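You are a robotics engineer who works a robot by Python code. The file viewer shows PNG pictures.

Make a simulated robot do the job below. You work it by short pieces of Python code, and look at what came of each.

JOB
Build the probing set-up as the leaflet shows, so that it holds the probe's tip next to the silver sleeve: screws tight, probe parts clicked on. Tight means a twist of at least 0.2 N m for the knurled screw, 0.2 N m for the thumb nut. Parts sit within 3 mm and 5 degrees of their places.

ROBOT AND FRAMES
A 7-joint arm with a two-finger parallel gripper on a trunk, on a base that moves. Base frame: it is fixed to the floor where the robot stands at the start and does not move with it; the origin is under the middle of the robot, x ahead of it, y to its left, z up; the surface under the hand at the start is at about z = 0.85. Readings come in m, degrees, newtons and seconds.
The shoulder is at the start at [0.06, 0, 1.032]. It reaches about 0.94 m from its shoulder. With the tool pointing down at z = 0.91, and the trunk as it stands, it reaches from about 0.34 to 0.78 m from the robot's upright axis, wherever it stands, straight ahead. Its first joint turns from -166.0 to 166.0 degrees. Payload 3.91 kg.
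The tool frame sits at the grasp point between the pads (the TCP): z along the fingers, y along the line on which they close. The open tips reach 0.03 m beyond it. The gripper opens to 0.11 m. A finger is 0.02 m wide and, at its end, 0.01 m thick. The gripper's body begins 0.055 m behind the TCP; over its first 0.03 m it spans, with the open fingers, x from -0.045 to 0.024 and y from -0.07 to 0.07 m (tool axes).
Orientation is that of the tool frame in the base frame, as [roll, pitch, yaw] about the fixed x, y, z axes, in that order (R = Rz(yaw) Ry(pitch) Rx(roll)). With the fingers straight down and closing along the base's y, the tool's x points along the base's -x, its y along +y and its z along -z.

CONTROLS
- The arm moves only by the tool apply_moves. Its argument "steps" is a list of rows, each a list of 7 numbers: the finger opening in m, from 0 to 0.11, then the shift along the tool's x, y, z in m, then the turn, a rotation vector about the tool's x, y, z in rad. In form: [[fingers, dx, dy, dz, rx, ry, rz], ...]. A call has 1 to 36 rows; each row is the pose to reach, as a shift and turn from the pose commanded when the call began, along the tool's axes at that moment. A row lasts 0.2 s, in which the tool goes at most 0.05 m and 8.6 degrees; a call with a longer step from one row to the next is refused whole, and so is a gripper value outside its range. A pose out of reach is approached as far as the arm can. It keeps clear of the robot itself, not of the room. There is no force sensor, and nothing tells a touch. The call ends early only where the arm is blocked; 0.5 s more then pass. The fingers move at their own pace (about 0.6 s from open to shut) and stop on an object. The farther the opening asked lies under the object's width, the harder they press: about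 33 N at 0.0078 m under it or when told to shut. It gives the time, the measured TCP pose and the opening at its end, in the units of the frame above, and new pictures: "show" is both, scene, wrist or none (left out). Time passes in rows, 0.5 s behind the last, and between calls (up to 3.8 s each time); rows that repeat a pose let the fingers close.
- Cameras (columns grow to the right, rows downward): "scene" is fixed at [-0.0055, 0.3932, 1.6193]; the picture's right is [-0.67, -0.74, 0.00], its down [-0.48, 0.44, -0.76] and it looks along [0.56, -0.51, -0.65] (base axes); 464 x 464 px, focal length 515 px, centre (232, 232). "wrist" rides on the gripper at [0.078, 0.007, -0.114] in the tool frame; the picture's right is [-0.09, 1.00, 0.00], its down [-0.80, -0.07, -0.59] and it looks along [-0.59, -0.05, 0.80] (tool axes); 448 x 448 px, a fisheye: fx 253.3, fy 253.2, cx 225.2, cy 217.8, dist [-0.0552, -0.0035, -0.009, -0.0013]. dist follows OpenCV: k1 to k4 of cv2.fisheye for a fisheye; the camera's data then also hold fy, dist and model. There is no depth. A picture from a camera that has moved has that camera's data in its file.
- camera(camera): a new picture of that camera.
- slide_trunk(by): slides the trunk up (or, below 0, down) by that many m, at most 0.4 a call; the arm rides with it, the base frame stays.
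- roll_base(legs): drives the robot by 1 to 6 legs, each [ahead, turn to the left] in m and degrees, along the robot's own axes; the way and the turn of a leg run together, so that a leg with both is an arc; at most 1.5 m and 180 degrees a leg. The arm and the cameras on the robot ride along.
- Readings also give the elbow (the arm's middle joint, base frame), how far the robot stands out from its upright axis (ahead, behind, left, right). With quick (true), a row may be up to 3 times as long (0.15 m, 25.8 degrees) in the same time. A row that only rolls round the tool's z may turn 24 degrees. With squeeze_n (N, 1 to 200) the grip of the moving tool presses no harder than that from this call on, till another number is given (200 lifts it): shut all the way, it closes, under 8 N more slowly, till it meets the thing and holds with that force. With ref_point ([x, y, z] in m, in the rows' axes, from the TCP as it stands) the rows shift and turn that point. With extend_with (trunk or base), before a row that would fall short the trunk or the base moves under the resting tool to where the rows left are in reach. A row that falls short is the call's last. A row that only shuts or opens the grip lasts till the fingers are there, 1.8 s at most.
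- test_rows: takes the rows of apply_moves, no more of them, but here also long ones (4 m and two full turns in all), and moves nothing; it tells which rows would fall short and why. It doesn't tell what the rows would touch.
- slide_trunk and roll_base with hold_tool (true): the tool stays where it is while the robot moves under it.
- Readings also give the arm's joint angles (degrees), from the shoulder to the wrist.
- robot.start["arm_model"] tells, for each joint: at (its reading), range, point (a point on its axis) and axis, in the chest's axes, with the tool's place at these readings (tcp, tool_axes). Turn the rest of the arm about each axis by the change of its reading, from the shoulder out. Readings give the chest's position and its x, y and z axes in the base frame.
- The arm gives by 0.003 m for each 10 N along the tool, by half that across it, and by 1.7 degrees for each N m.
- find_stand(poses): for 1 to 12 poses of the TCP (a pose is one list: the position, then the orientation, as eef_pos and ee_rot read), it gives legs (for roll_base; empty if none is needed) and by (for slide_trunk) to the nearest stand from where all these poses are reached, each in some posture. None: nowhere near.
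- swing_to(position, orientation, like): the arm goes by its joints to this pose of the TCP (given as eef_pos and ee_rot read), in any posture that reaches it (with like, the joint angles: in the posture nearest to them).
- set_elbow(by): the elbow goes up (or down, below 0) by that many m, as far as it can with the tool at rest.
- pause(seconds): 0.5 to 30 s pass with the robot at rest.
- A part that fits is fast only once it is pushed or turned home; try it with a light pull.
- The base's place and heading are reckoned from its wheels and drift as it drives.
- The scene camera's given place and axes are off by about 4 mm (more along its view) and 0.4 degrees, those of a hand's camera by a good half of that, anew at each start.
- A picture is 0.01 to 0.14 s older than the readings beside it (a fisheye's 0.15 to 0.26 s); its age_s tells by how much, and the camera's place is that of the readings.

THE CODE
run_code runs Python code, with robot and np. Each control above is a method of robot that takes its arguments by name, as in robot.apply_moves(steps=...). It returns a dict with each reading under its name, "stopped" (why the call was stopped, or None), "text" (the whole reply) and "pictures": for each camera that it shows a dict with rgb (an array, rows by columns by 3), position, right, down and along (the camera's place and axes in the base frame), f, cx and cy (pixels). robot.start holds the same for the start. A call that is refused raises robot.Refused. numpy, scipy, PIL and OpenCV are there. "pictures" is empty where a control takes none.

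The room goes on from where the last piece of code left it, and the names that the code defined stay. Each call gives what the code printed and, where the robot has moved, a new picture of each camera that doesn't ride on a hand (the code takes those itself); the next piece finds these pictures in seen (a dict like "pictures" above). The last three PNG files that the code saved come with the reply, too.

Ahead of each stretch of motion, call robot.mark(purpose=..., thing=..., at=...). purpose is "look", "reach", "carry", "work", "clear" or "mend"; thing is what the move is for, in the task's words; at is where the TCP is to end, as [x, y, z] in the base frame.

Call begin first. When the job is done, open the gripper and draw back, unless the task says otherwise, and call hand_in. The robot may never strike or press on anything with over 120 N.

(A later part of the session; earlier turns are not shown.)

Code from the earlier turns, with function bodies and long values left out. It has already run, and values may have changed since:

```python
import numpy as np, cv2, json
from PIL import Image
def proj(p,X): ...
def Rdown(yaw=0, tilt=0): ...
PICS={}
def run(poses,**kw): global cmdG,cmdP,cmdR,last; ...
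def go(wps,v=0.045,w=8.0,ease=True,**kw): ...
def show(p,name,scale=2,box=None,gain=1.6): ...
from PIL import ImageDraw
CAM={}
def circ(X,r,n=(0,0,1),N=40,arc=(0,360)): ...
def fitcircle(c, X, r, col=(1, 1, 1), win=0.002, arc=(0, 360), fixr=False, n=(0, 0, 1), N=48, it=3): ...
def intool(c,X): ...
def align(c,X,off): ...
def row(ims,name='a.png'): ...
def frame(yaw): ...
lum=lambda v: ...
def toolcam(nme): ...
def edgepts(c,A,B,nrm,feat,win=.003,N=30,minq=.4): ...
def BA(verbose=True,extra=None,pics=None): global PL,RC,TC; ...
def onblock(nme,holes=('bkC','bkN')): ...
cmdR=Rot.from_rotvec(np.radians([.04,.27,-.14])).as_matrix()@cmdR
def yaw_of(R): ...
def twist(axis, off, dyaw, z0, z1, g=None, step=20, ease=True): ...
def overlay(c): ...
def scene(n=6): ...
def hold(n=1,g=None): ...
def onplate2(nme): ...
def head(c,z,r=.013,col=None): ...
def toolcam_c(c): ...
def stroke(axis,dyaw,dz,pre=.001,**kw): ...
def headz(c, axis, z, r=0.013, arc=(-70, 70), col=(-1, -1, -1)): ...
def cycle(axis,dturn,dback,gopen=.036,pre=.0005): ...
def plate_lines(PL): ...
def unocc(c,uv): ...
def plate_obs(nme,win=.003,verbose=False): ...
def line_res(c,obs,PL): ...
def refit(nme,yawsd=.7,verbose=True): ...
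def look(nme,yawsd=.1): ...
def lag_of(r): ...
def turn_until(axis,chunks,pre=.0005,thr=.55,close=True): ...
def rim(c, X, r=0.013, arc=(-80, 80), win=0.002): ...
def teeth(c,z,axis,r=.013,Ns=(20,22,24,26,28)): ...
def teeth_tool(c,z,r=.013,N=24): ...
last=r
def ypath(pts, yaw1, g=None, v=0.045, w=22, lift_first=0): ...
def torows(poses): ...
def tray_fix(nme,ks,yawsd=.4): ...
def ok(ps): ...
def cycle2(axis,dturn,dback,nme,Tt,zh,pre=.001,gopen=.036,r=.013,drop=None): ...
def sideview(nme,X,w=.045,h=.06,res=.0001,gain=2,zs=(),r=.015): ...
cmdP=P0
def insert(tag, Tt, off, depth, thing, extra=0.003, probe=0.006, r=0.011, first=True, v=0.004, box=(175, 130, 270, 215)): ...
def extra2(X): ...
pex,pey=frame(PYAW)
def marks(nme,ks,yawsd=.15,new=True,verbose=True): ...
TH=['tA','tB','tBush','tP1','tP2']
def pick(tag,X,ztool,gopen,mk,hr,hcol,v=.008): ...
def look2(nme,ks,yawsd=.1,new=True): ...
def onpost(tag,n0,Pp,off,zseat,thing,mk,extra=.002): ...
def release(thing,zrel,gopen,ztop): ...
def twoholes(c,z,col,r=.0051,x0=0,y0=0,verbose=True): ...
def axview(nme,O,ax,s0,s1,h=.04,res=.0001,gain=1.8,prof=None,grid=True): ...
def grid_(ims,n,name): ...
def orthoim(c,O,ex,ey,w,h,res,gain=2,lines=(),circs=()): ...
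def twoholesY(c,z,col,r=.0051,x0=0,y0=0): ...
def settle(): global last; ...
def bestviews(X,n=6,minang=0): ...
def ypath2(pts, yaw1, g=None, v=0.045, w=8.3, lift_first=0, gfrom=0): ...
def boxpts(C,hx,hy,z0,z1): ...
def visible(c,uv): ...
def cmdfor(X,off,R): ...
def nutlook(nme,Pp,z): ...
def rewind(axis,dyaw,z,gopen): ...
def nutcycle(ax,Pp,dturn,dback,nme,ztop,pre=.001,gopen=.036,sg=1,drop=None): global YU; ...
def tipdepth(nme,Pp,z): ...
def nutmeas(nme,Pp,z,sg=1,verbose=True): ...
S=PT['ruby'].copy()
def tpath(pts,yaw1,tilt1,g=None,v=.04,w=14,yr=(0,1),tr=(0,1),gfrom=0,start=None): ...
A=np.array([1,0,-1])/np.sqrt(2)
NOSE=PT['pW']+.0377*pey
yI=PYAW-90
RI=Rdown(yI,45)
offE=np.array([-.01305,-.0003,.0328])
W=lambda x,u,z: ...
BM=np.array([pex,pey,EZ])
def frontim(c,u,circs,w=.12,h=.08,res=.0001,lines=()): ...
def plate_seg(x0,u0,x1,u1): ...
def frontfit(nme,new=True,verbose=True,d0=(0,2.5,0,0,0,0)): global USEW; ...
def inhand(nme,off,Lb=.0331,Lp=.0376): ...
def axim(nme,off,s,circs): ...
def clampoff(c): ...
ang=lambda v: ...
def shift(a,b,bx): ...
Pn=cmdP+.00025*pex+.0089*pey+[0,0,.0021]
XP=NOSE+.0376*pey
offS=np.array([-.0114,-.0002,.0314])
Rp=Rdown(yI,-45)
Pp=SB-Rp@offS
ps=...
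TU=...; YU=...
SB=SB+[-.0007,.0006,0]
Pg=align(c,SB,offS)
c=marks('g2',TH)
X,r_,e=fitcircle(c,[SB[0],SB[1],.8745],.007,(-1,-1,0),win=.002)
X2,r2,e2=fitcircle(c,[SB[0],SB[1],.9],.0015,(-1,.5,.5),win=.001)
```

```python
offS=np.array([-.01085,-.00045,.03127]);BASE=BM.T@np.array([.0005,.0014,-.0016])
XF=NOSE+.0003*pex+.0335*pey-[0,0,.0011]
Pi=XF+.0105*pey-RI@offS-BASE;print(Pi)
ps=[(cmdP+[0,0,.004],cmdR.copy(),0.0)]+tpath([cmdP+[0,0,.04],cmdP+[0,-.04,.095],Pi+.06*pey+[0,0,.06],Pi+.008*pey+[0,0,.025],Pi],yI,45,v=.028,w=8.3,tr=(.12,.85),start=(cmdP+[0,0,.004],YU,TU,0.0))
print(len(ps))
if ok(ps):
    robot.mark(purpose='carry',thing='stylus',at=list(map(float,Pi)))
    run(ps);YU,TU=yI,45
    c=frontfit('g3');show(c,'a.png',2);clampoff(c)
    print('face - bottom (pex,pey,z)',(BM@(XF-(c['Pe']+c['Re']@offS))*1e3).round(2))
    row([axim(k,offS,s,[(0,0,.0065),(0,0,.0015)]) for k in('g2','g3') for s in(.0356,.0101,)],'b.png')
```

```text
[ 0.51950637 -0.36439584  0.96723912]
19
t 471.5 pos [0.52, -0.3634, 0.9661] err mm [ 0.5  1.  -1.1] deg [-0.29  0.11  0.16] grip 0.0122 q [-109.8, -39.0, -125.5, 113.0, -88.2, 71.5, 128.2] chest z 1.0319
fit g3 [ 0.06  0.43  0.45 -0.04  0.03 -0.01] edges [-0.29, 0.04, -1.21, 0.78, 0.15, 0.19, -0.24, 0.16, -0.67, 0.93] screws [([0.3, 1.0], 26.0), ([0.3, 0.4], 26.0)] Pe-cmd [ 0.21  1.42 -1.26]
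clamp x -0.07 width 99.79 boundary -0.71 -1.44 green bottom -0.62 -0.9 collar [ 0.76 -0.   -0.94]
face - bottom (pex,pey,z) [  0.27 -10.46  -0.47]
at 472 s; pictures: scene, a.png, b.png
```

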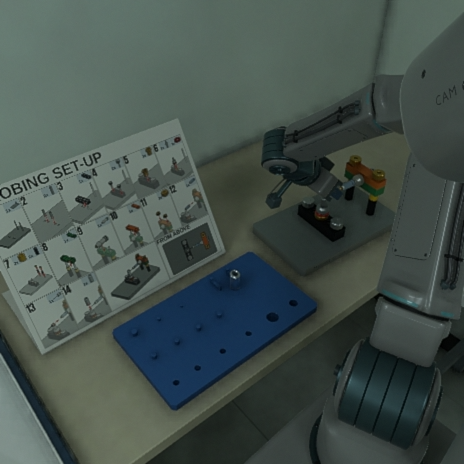

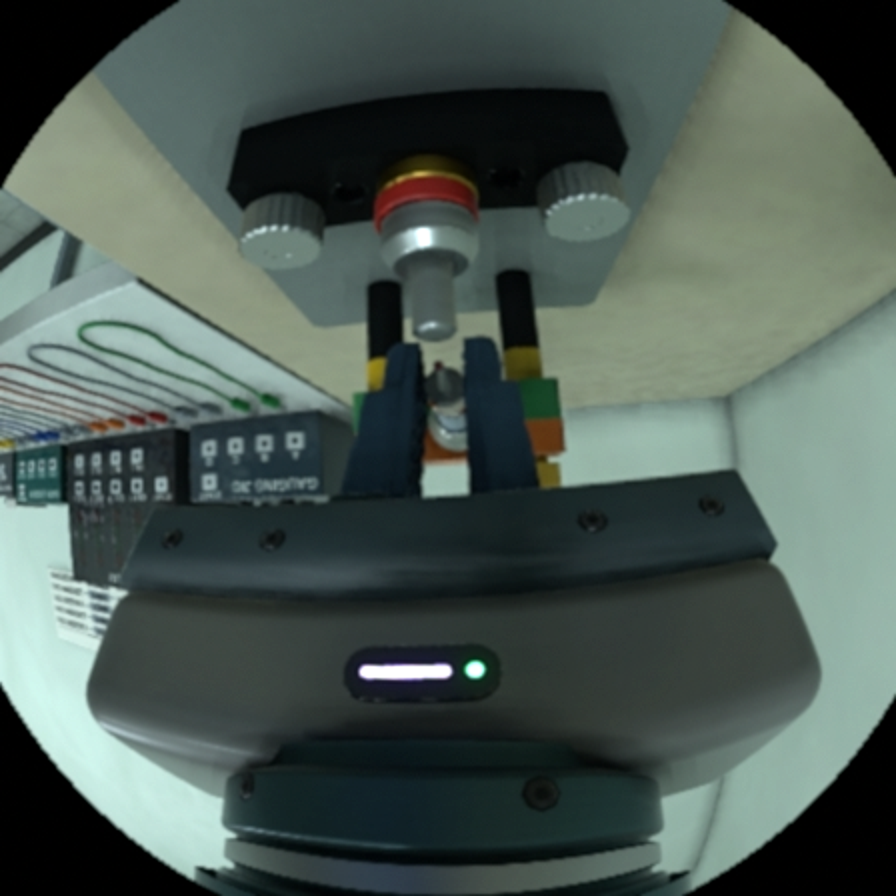

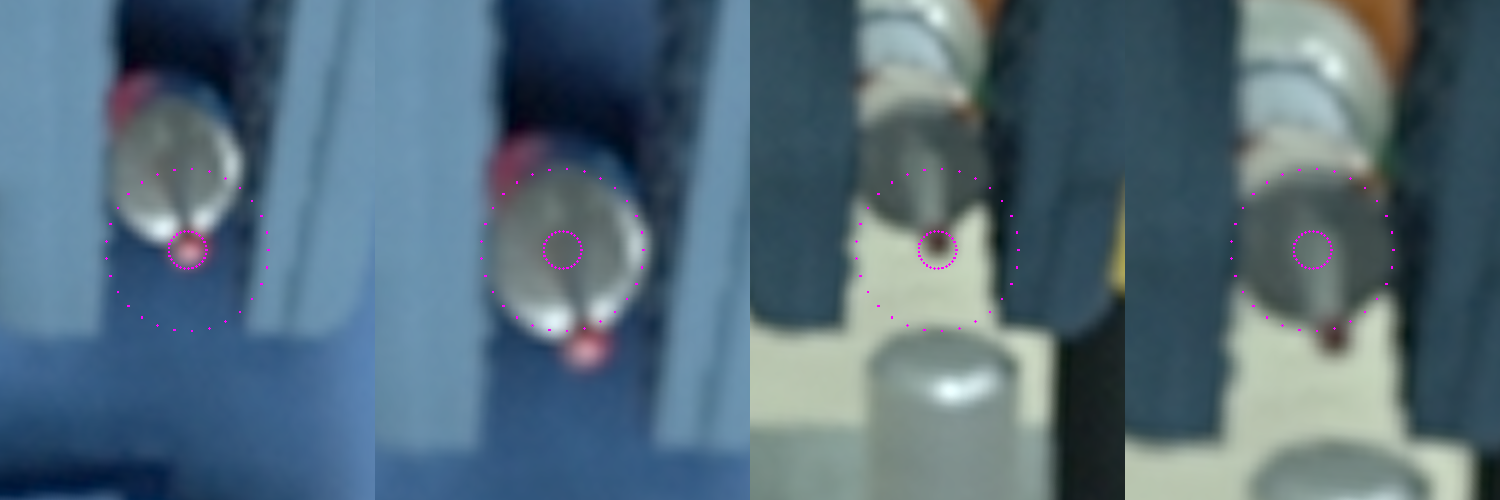

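```python
robot.mark(purpose='work',thing='stylus',at=list(map(float,cmdP-.0105*pey)))
go([(cmdP+.0003*pex-.004*pey-[0,0,.0009],None,None,.003)])
c=frontfit('g4');clampoff(c)
print('face - bottom (pex,pey,z)',(BM@(XF-(c['Pe']+c['Re']@offS))*1e3).round(2))
row([axim(k,offS,s,[(0,0,.0065),(0,0,.0015)]) for k in('g3','g4') for s in(.0101,0.)],'b.png')
```

```text
t 472.4 pos [0.5196, -0.3675, 0.9653] err mm [ 0.3  0.9 -1. ] deg [-0.2   0.02  0.23] grip 0.0122 q [-109.6, -39.3, -125.7, 112.7, -88.6, 71.3, 127.9] chest z 1.0319
fit g4 [ 1.56  1.43 -1.3  -0.06  0.    0.01] edges [-0.37, 0.01, -0.62, -0.09, -0.12, 0.24, -0.15, 0.21, 0.41, 0.07] screws [([0.4, 1.4], 26.2), ([0.3, 1.3], 25.8)] Pe-cmd [ 0.99  2.27 -2.46]
clamp x 0.04 width 99.57 boundary -0.78 -0.78 green bottom -0.6 -0.99 collar [ 0.18  0.   -1.2 ]
face - bottom (pex,pey,z) [-0.87 -7.31  1.63]
at 472 s; pictures: scene, b.png
```

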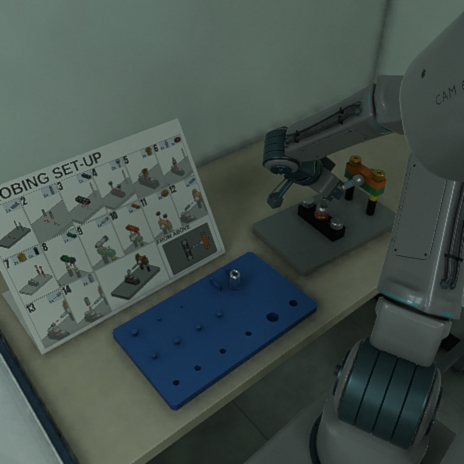

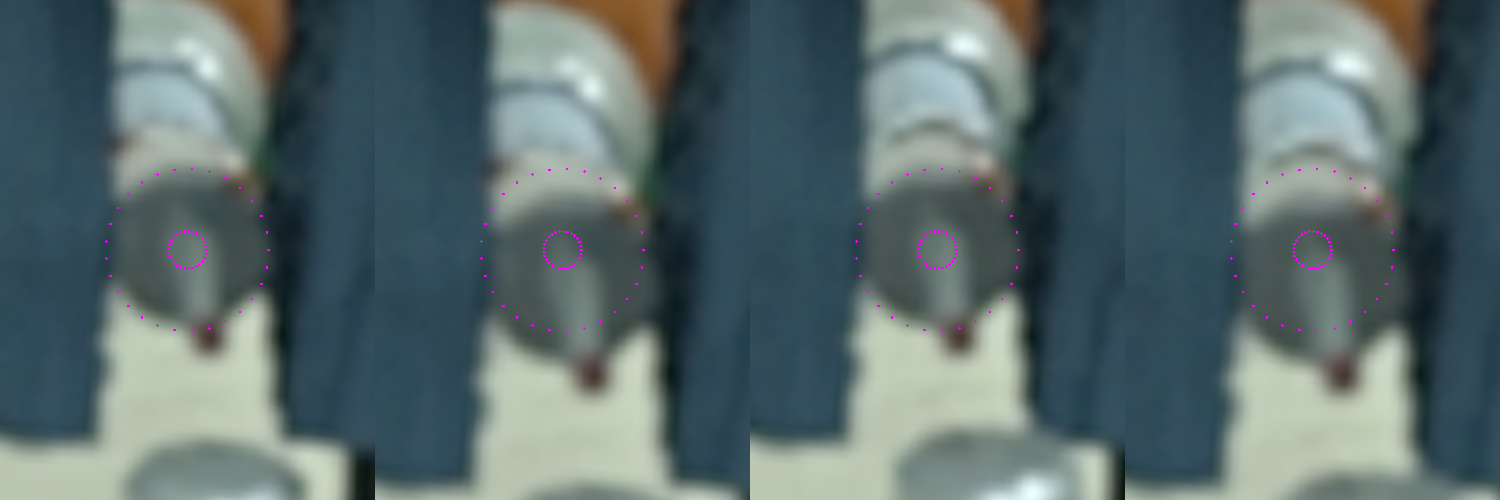

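```python
settle();c=frontfit('g5');clampoff(c)
print('face - bottom (pex,pey,z)',(BM@(XF-(c['Pe']+c['Re']@offS))*1e3).round(2))
def relim(nme,off,gap):
    # the picture on the plane of the part's leading end, with the fixed parts' rims as they would show if in line
    t=toolcam(nme);o=np.array(t['position']);im=axim(nme,off,0,[(0,0,.0065)]);dr=ImageDraw.Draw(im);ex,ey=np.array([0,-1,0.]),np.array([.7071,0,.7071])
    for s,r,col in((-gap,.0065,(0,255,255)),(-gap-.0335,.0065,(0,255,0)),(-gap-.0335-.0227,.0125,(255,255,0))):
        for P in circ(off+s*A,r,n=A,N=60):
            d=P-o;X=o+d*((off-o)@A)/(d@A)-off;x,y=(X@ex+.015)/.00008,(X@ey+.02)/.00008;dr.ellipse([x-.7,y-.7,x+.7,y+.7],fill=col)
    return im
offS2=offS+np.array([-.00035,-.0001,-.00035]);offE2=offE+np.array([-.00035,-.0002,-.00035])
row([relim('g5',offS2,.0072),axim('g5',offS2,0,[]),relim('f11',offE2+.0335*A,0),relim('f12',offE2+.0335*A,0)],'b.png')
```

```text
t 472.9 [0.5195, -0.3674, 0.9654] 0.0122
fit g5 [ 1.17  0.97 -1.69 -0.04  0.05 -0.01] edges [-0.34, -0.06, -0.69, 0.22, -0.03, 0.19, -0.12, 0.16, 0.1, 0.06] screws [([0.4, 1.5], 26.0), ([0.2, 1.1], 25.8)] Pe-cmd [ 0.55  1.85 -2.71]
clamp x 0.03 width 99.53 boundary -0.55 -0.5 green bottom -0.61 -0.92 collar [ 0.39  0.   -1.1 ]
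face - bottom (pex,pey,z) [-0.42 -6.88  1.87]
at 473 s; pictures: scene, b.png
```

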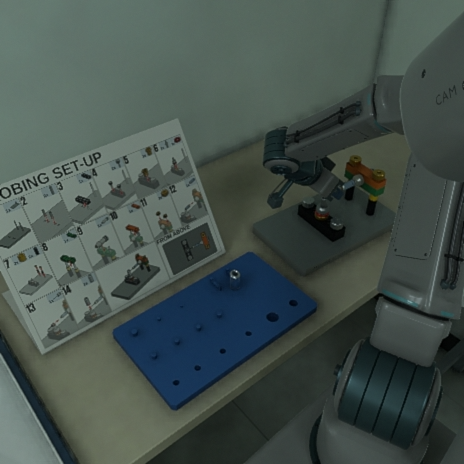

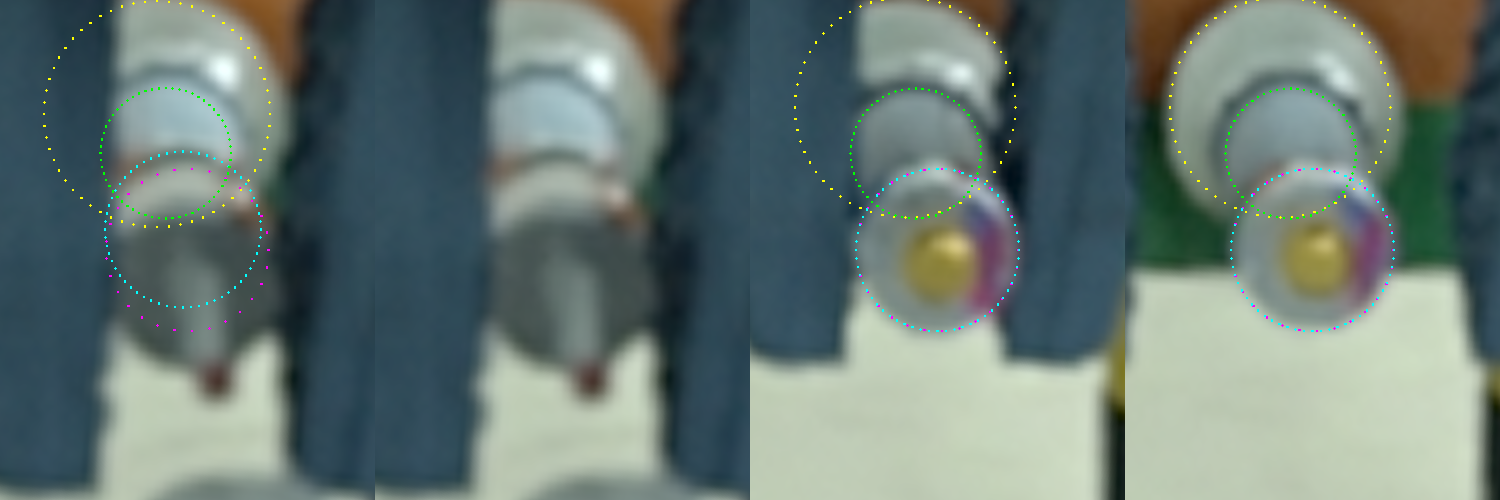

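```python
P1=cmdP-.0004*pex+[0,0,.0009]
go([(P1-.0006*pey,None,None),(P1-.0055*pey,None,None,.0017)],ease=False);settle()
c=frontfit('g6');clampoff(c)
print('face - bottom (pex,pey,z)',(BM@(XF-(c['Pe']+c['Re']@offS))*1e3).round(2))
g_=-(XF-(c['Pe']+c['Re']@offS))@pey
row([relim('g6',offS2,g_),axim('g6',offS2,0,[]),axim('g5',offS2,0,[])],'b.png')
```

```text
t 474.0 pos [0.5176, -0.3731, 0.9665] err mm [-0.6  0.7 -0.7] deg [-0.09  0.08  0.06] grip 0.0122 q [-109.0, -39.3, -125.7, 112.3, -88.6, 71.0, 127.1] chest z 1.0319
t 474.5 [0.5176, -0.3736, 0.9663] 0.0122
fit g6 [ 1.7   1.96 -0.94 -0.12  0.05  0.01] edges [-0.36, -0.19, -0.27, -0.34, 0.04, 0.41, -0.12, 0.23, -0.01, -0.58] screws [([0.4, 1.9], 26.2), ([0.5, 1.8], 25.9)] Pe-cmd [ 0.62  2.34 -2.2 ]
clamp x 0.08 width 99.3 boundary -0.66 -0.85 green bottom -0.59 -0.69 collar [ 0.78 -0.   -0.72]
face - bottom (pex,pey,z) [-0.03 -1.9   0.53]
at 474 s; pictures: scene, b.png
```

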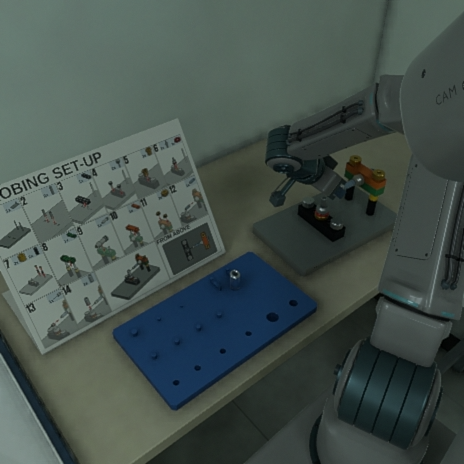

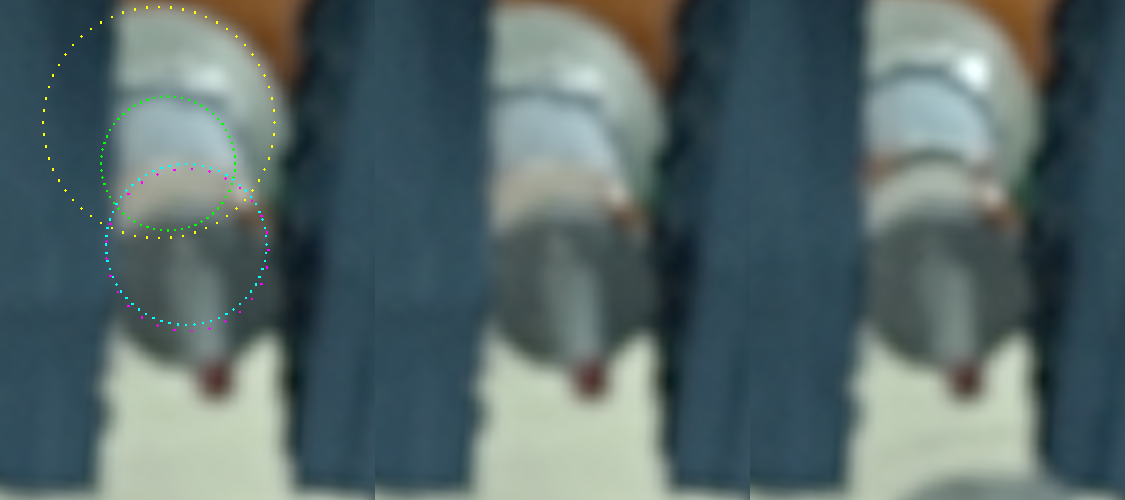

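```python
P1=cmdP.copy()
go([(P1-.002*pey,None,None,.002),(P1-.0055*pey-[0,0,.0007],None,None,.0018)],ease=False);settle()
def srep(k):
    c=frontfit(k);g=BM@(XF-(c['Pe']+c['Re']@offS));print('face - bottom (pex,pey,z)',(g*1e3).round(2))
    t=toolcam(k);X,r_,e=fitcircle(t,offS2+.0356*A,.0015,(1,1,1),win=.001,n=A);print('ruby in hand',((X-offS2-.0356*A)*1e3).round(2));return c,g
c,g=srep('g7')
row([relim('g7',offS2,max(0,-g[1])),axim('g7',offS2,0,[]),axim('g6',offS2,0,[])],'b.png')
```

```text
t 475.1 pos [0.5184, -0.374, 0.967] err mm [0.9 5.3 0.5] deg [0.11 0.06 0.06] grip 0.0122 q [-108.8, -39.4, -125.6, 112.0, -88.4, 70.9, 126.8] chest z 1.0314
t 475.6 [0.5184, -0.3741, 0.9668] 0.0121
fit g7 [ 1.23  2.51 -1.66 -0.11  0.02  0.02] edges [-0.4, -0.11, -0.28, -0.24, 0.04, 0.23, -0.01, 0.19, -0.68, 0.1] screws [([0.3, 1.8], 26.2), ([0.4, 1.5], 26.1)] Pe-cmd [ 1.1   7.57 -1.4 ]
face - bottom (pex,pey,z) [-0.52 -1.68  0.51]
ruby in hand [-0.25  0.28 -0.25]
at 476 s; pictures: scene, b.png
```

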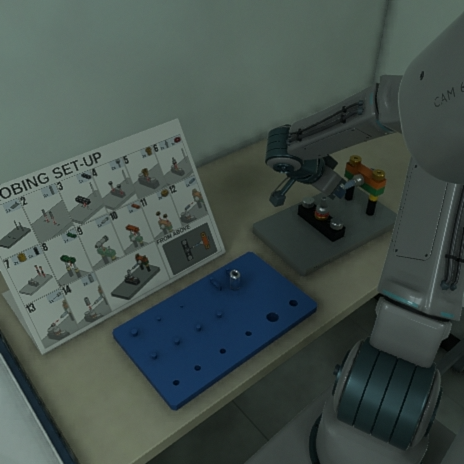

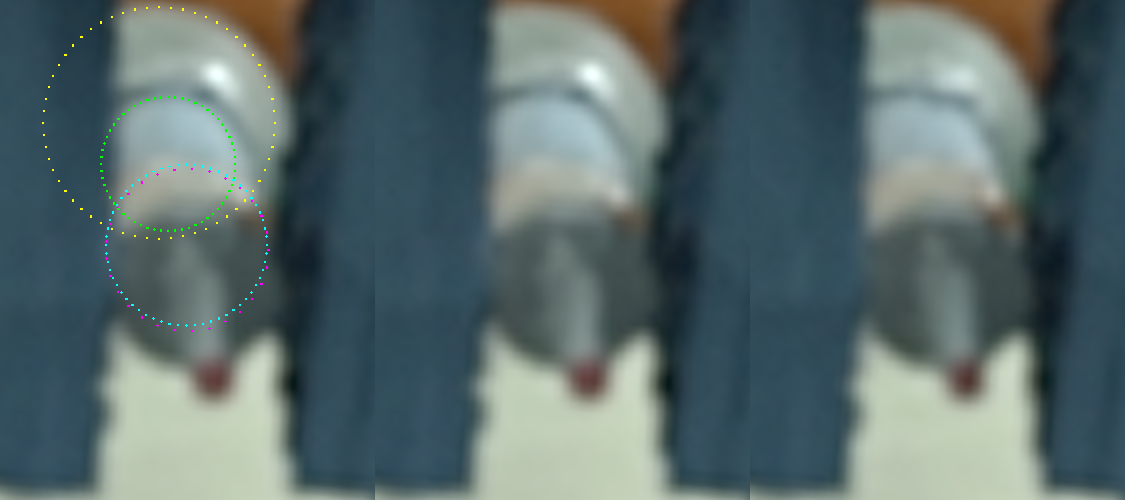

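```python
go([(cmdP-.003*pey-[0,0,.0009]-.0003*pex,None,None,.0015)],ease=False);settle()
c,g=srep('g8')
for k,bx in dict(screwL=(115,95,165,135),screwR=(265,78,318,122),stud=(188,90,242,172),clampR=(262,185,286,232),probe=(213,206,231,226),sty=(212,180,232,202),finger=(232,165,250,182)).items(): print(k,shift('g7','g8',bx).tolist(),end=' ')
row([relim('g8',offS2,max(0,-g[1])),axim('g8',offS2,0,[]),axim('g7',offS2,0,[])],'b.png')
```

```text
t 476.4 pos [0.5185, -0.3741, 0.9668] err mm [1.7 8.1 1.2] deg [ 0.2  -0.02  0.13] grip 0.0121 q [-108.7, -39.5, -125.6, 112.0, -88.6, 70.7, 126.7] chest z 1.0326
t 476.9 [0.5184, -0.3741, 0.9667] 0.0121
fit g8 [ 1.06  2.59 -1.76 -0.17  0.06  0.03] edges [-0.49, -0.16, -0.74, -0.19, 0.15, 0.32, 0.03, 0.22, -0.51, -0.16] screws [([0.3, 1.9], 26.2), ([0.4, 1.5], 26.3)] Pe-cmd [ 1.27 10.62 -0.78]
face - bottom (pex,pey,z) [-0.47 -1.71  0.77]
ruby in hand [-0.15  0.44 -0.15]
screwL [0.12, 0.11] screwR [0.45, 0.47] stud [0.29, 0.29] clampR [-0.08, 0.07] probe [0.02, 0.39] sty [0.02, -0.02] finger [0.0, -0.0]
at 477 s; pictures: scene, b.png
```

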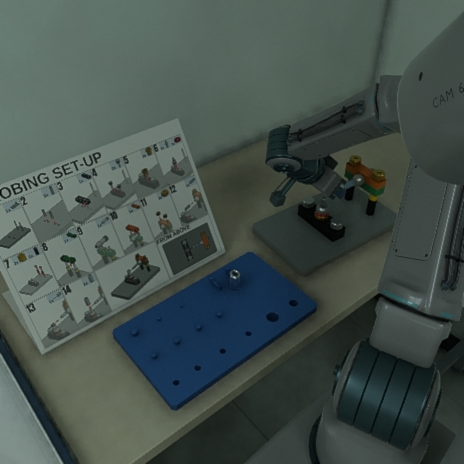

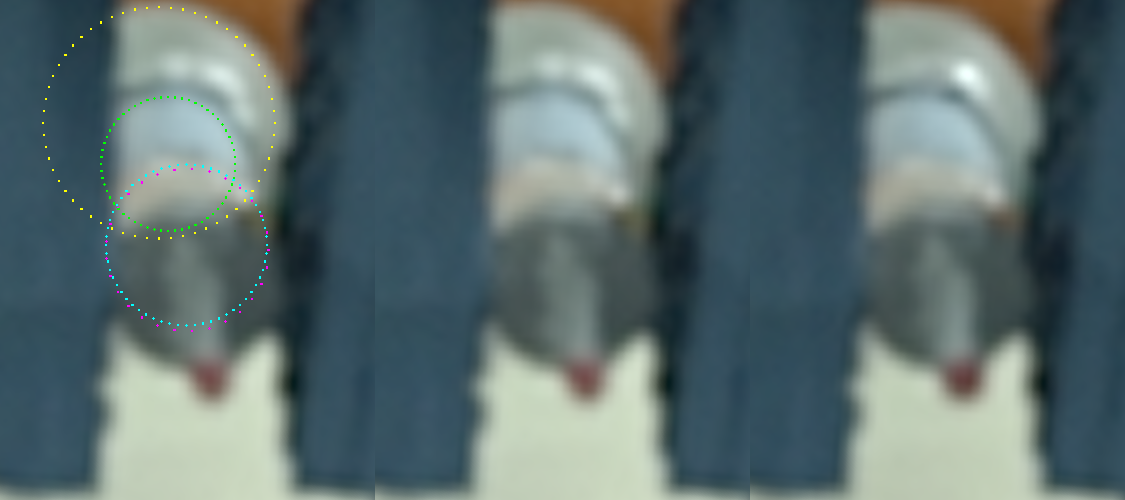

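```python
d=BM@(c['Pe']-cmdP)-np.array([.0006,.0016,-.0021]);Pn=cmdP+BM.T@d;print(d*1e3)
go([(Pn,None,None,.005),(Pn+.0028*pey+[0,0,.0006],None,None,.0015)],ease=False);settle()
c,g=srep('g9')
row([relim('g9',offS2,max(0,-g[1])),axim('g9',offS2,0,[]),axim('g8',offS2,0,[])],'b.png')
```

```text
[0.67396647 9.02131838 1.32301493]
t 477.8 pos [0.5188, -0.3728, 0.9655] err mm [-0.2 -2.2 -2.1] deg [-0.1   0.01 -0.07] grip 0.0121 q [-109.2, -39.5, -125.5, 112.2, -88.7, 71.4, 127.4] chest z 1.0313
t 478.3 [0.5204, -0.3702, 0.9657] 0.0121
fit g9 [-0.52 -0.83 -0.71 -0.08  0.02 -0.07] edges [-0.3, -0.05, -0.15, -0.33, 0.17, 0.07, -0.16, 0.28, -0.23, 0.01] screws [([0.4, 2.0], 25.8), ([0.4, 1.7], 25.6)] Pe-cmd [ 0.8  -0.33 -2.47]
face - bottom (pex,pey,z) [-0.55 -2.53  0.43]
ruby in hand [-0.16  0.44 -0.16]
at 478 s; pictures: scene, b.png
```

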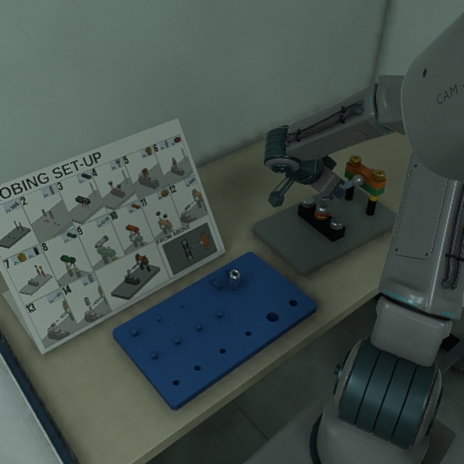

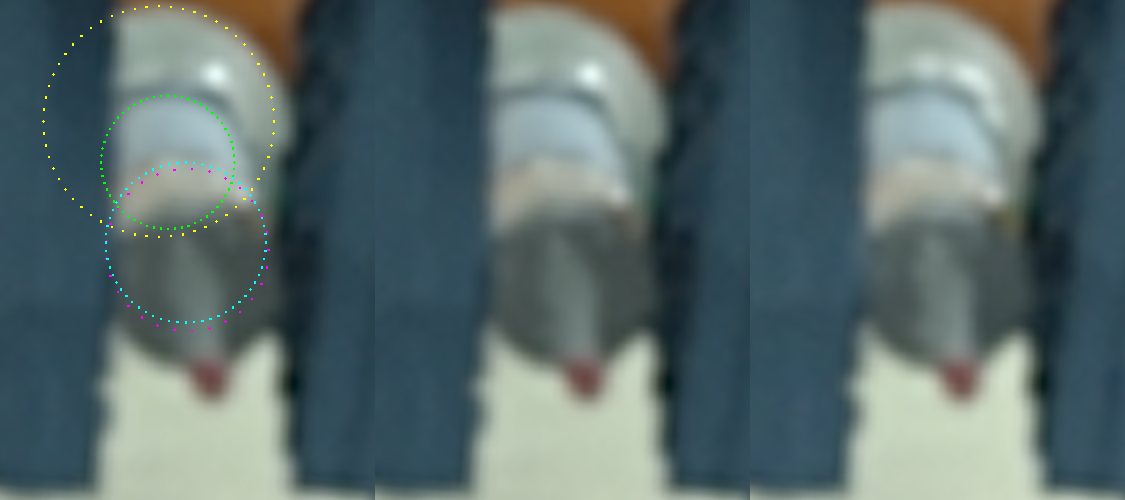

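```python
settle();c,g=srep('g10')
row([relim('g10',offS2,max(0,-g[1])),axim('g10',offS2,0,[]),axim('g9',offS2,0,[]),axim('g5',offS2,0,[])],'b.png')
for k,bx in dict(screwL=(115,95,165,135),screwR=(265,78,318,122),stud=(188,90,242,172),clampR=(262,185,286,232),probe=(213,206,231,226),sty=(212,180,232,202),finger=(232,165,250,182)).items(): print(k,shift('g9','g10',bx).tolist(),end=' ')
```

```text
t 478.8 [0.5202, -0.3701, 0.966] 0.0121
fit g10 [ 0.9   2.11 -0.67 -0.07  0.06  0.  ] edges [-0.44, -0.09, -0.32, -0.32, 0.14, 0.11, -0.06, 0.14, -0.38, 0.04] screws [([0.3, 1.6], 26.2), ([0.6, 1.8], 25.5)] Pe-cmd [ 1.73  2.92 -2.4 ]
face - bottom (pex,pey,z) [-1.58 -5.78  0.36]
ruby in hand [-0.16  0.43 -0.16]
screwL [0.64, 2.83] screwR [-1.98, 3.45] stud [-0.64, 3.12] clampR [-1.95, 0.39] probe [-0.8, -0.15] sty [-0.0, -0.02] finger [-0.16, 0.01]
at 479 s; pictures: scene, b.png
```

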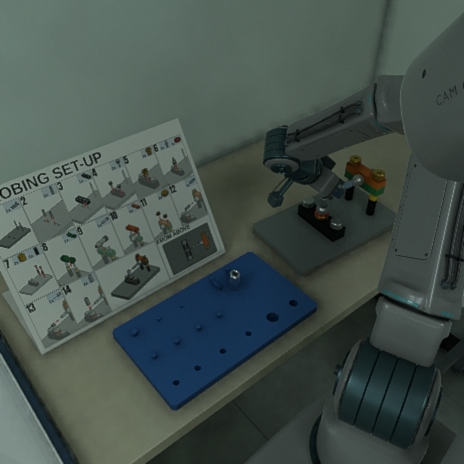

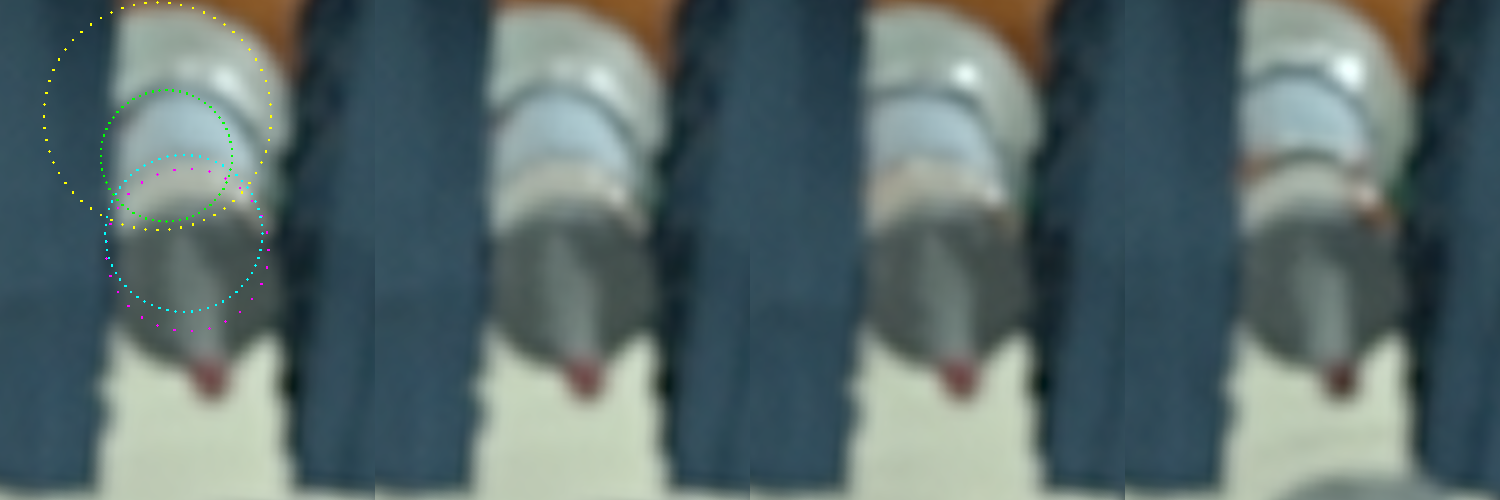

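```python
robot.mark(purpose='mend',thing='stylus',at=list(map(float,cmdP+.003*pey)))
go([(cmdP+.003*pey-.0009*pex-[0,0,.0003],None,None,.002)],ease=False);settle()
c,g=srep('g11');clampoff(c)
row([relim('g11',offS2,max(0,-g[1]-.0017)),axim('g11',offS2,0,[]),axim('g10',offS2,0,[]),axim('g3',offS2,0,[])],'b.png')
CAM['s6']=PICS['s6']=scene(12)
row([sideview('s6',NOSE+.02*pey,w=.1,h=.1,res=.00015,gain=2.5)],'a.png')
```

```text
t 479.6 pos [0.5182, -0.3675, 0.9645] err mm [-0.3 -0.  -2.8] deg [-0.11 -0.06  0.3 ] grip 0.0121 q [-109.2, -39.2, -125.2, 112.9, -88.6, 71.5, 127.9] chest z 1.0313
t 480.1 [0.5182, -0.3677, 0.9645] 0.0121
fit g11 [ 0.63  0.71 -1.01 -0.02  0.11  0.02] edges [-0.25, -0.05, -1.08, 0.82, 0.08, 0.06, -0.27, 0.22, -0.33, 0.56] screws [([0.4, 0.8], 26.2), ([0.3, 0.5], 25.8)] Pe-cmd [ 0.62  0.74 -2.5 ]
face - bottom (pex,pey,z) [ 0.44 -6.61  0.8 ]
ruby in hand [-0.13  0.44 -0.13]
clamp x -0.0 width 99.71 boundary -0.68 -0.74 green bottom -0.69 -0.47 collar [ 0.7  -0.   -1.17]
at 480 s; pictures: scene, b.png, a.png
```

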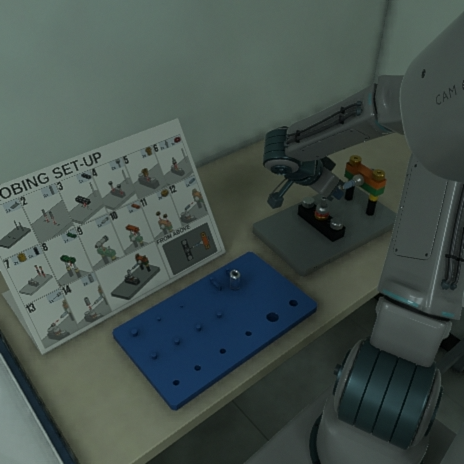

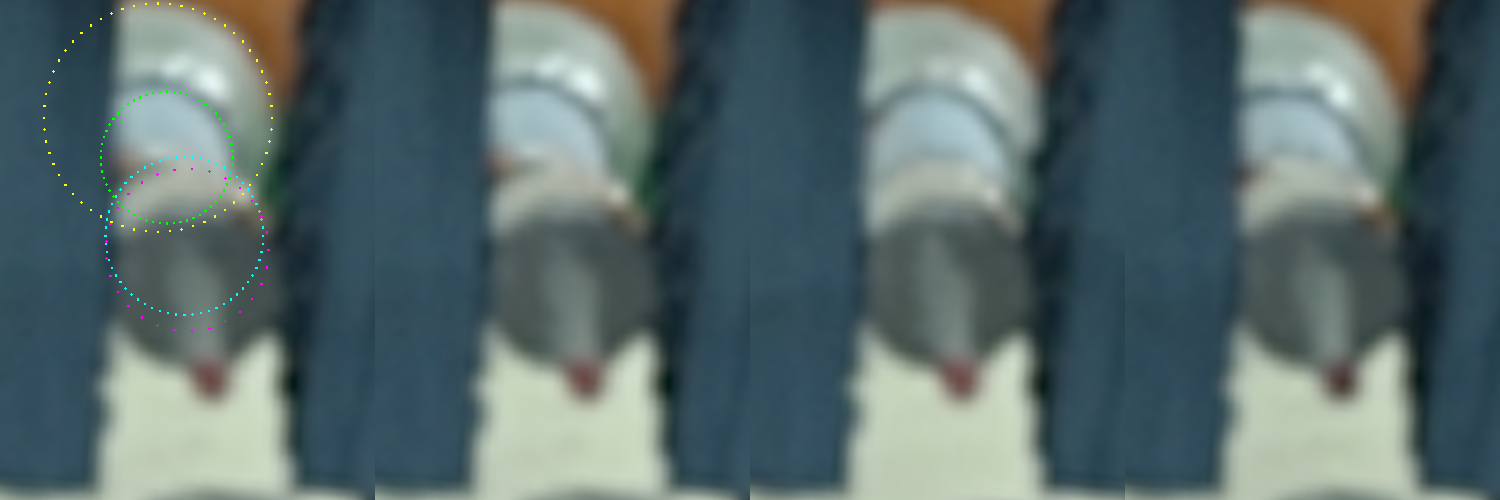

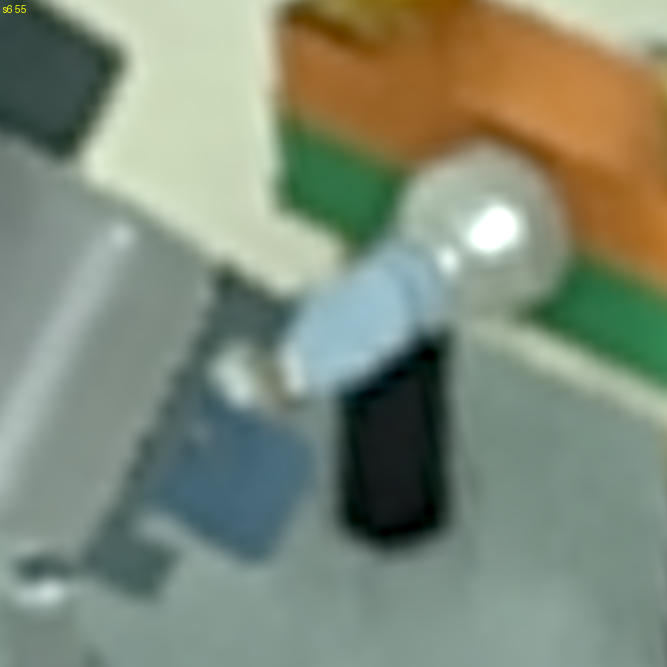

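```python
G6=PICS['g6']['cP'].copy();print(BM@(G6-cmdP)*1e3)
robot.mark(purpose='work',thing='stylus',at=list(map(float,G6)))
go([(G6+.0055*pey,None,None),(G6,None,None,.002)],ease=False);settle()
c,g=srep('g12');CAM['s7']=PICS['s7']=scene(16)
if -g[1]<.0035:
    go([(G6-.003*pey-[0,0,.0004],None,None,.002),(G6-.0085*pey-[0,0,.0018]-.0004*pex,None,None,.0018)],ease=False);settle()
    c,g=srep('g13');CAM['s8']=PICS['s8']=scene(16)
row([axview(k,NOSE,pey,-.02,.06,h=.04,res=.00016,gain=2.3) for k in('s6','s7','s8') if k in CAM],'a.png')
row([sideview(k,NOSE+.03*pey,w=.06,h=.06,res=.00012,gain=2.3) for k in('s6','s7','s8') if k in CAM],'b.png')
```

```text
[ 0.52603353 -6.32131838 -0.02301493]
t 481.2 pos [0.5173, -0.3723, 0.9667] err mm [-0.9  1.5 -0.5] deg [-0.1   0.01  0.23] grip 0.0121 q [-108.8, -39.5, -125.3, 112.3, -88.8, 71.2, 127.2] chest z 1.0313
t 481.7 [0.518, -0.3734, 0.9664] 0.0121
fit g12 [ 1.04  2.07 -2.18 -0.06  0.02 -0.01] edges [-0.35, -0.1, -0.46, -0.19, 0.16, 0.01, 0.0, 0.16, -0.18, -0.14] screws [([0.3, 2.0], 26.2), ([0.4, 1.8], 25.9)] Pe-cmd [ 0.58  2.2  -2.36]
face - bottom (pex,pey,z) [-0.04 -1.78  0.7 ]
ruby in hand [-0.14  0.44 -0.14]
t 483.1 pos [0.5182, -0.3736, 0.9666] err mm [1.5 8.6 1.2] deg [0.21 0.05 0.06] grip 0.0121 q [-108.4, -39.7, -125.2, 112.0, -88.7, 71.0, 126.6] chest z 1.0316
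t 483.6 [0.5181, -0.3736, 0.9666] 0.0121
fit g13 [ 0.85  2.62 -1.88 -0.14  0.01  0.03] edges [-0.43, -0.17, -0.73, -0.24, 0.0, 0.27, 0.17, 0.18, -0.42, -0.21] screws [([0.3, 1.6], 26.3), ([0.4, 1.6], 25.9)] Pe-cmd [ 1.18 10.69 -0.32]
face - bottom (pex,pey,z) [-0.28 -1.82  0.58]
ruby in hand [-0.15  0.47 -0.15]
at 484 s; pictures: scene, a.png, b.png
```

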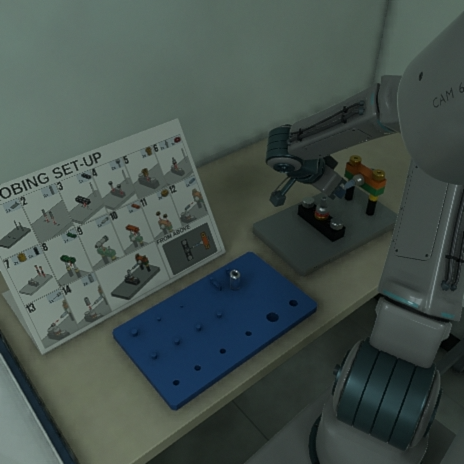

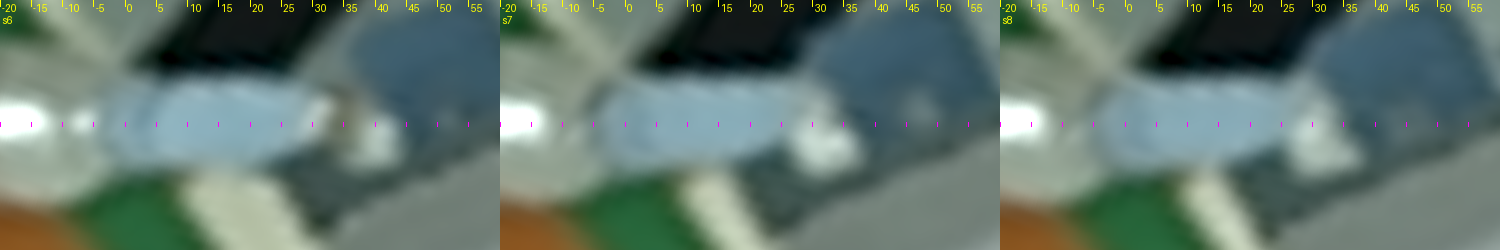

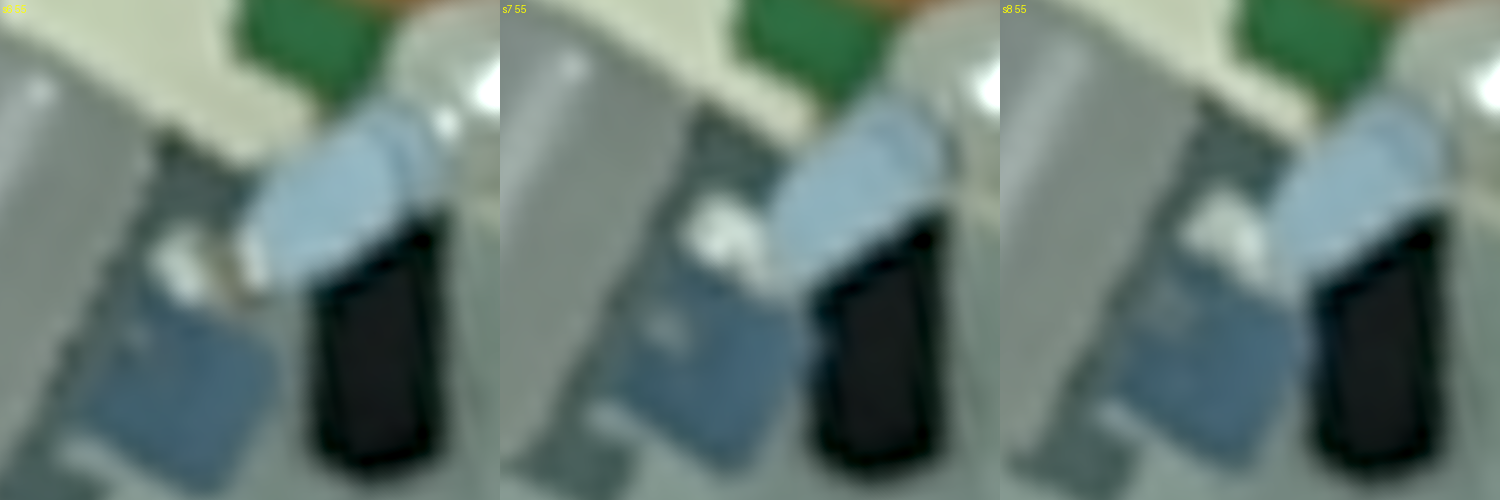

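```python
import matplotlib
```

```text
Traceback (most recent call last):
  File "code190", line 1, in <module>
    import matplotlib
ModuleNotFoundError: No module named 'matplotlib'
at 484 s; pictures: none, as the robot has not moved
```

```python
uv=proj(CAM['s6'],NOSE+.02*pey)[0];bx=(uv[0]-17,uv[1]-17,uv[0]+17,uv[1]+17)
def zf(k,bx,sc,gain=2.3):
    x0,y0,x1,y1=[int(a) for a in bx];im=np.clip(PICS[k]['fl'][y0:y1,x0:x1]*gain,0,255).astype(np.uint8);im=Image.fromarray(im).resize(((x1-x0)*sc,(y1-y0)*sc),Image.LANCZOS);ImageDraw.Draw(im).text((3,3),k,fill=(255,255,0));return im
row([zf(k,bx,14) for k in('s6','s7','s8')],'a.png')
grid_([zf(k,(208,178,238,228),10,1.9) for k in('g3','g5','g6','g8','g9','g10','g11','g12','g13','f12')],5,'b.png')
```

```text
at 484 s; pictures: a.png, b.png
```

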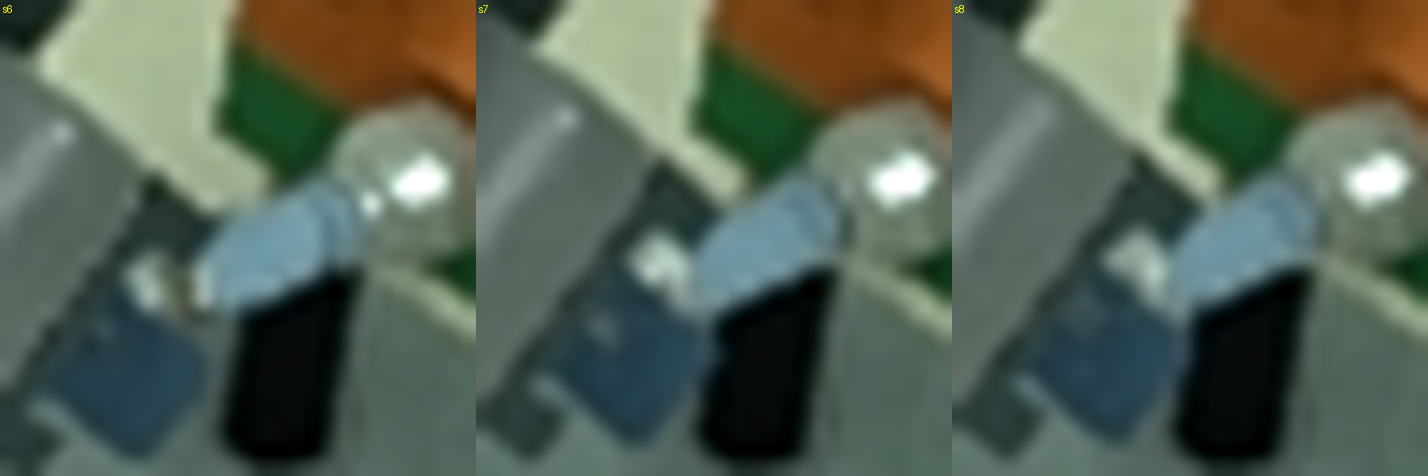

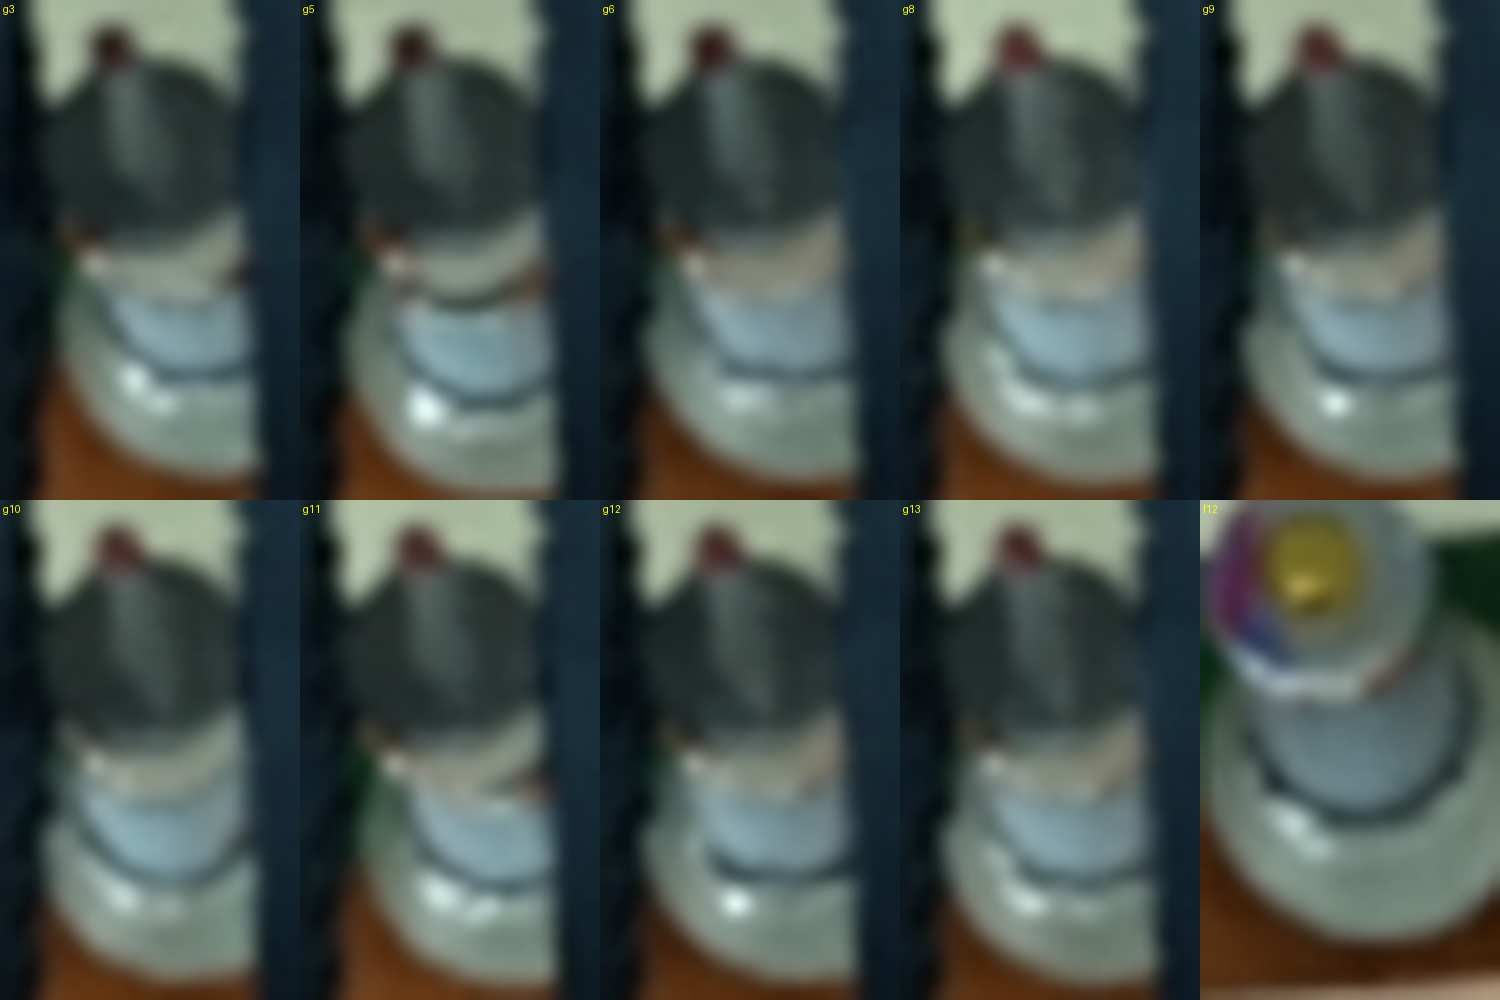

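```python
go([(G6-.0001*pex,None,None,.005),(G6-.0001*pex+.0021*pey+[0,0,.0004],None,None,.0011)],ease=False);settle();settle()
c,g=srep('g14')
SP=dict(screwL=(115,95,165,135),screwR=(265,78,318,122),stud=(188,90,242,172),clampR=(262,185,286,232),probe=(213,206,231,226),sty=(212,180,232,202),finger=(232,165,250,182))
for k,bx in SP.items(): print(k,shift('g12','g14',bx).tolist(),end=' ')
CAM['s9']=PICS['s9']=scene(16)
row([zf(k,bx_,14) for k in('s6','s8','s9') for bx_ in[(uv[0]-17,uv[1]-17,uv[0]+17,uv[1]+17)]],'a.png')
```

```text
t 484.6 pos [0.5191, -0.3729, 0.9671] err mm [ 0.7 -1.2 -0.5] deg [ 0.1  -0.01 -0.17] grip 0.0121 q [-108.8, -39.5, -125.0, 112.2, -88.7, 71.5, 127.2] chest z 1.0313
t 485.1 [0.5193, -0.3729, 0.9669] 0.0121
t 485.6 [0.5191, -0.3729, 0.9671] 0.0121
fit g14 [ 0.39  2.04 -1.48 -0.14  0.03  0.02] edges [-0.39, -0.15, -0.44, -0.22, 0.21, 0.25, -0.0, 0.16, -0.65, -0.09] screws [([0.4, 2.1], 26.1), ([0.6, 1.8], 26.0)] Pe-cmd [ 1.16  1.12 -1.82]
face - bottom (pex,pey,z) [-0.45 -2.76 -0.29]
ruby in hand [-0.16  0.44 -0.16]
screwL [0.0, -0.35] screwR [-1.05, -0.31] stud [-0.5, -0.48] clampR [-0.48, -1.02] probe [-0.01, -0.22] sty [0.0, -0.0] finger [0.0, 0.0]
at 486 s; pictures: scene, a.png
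```

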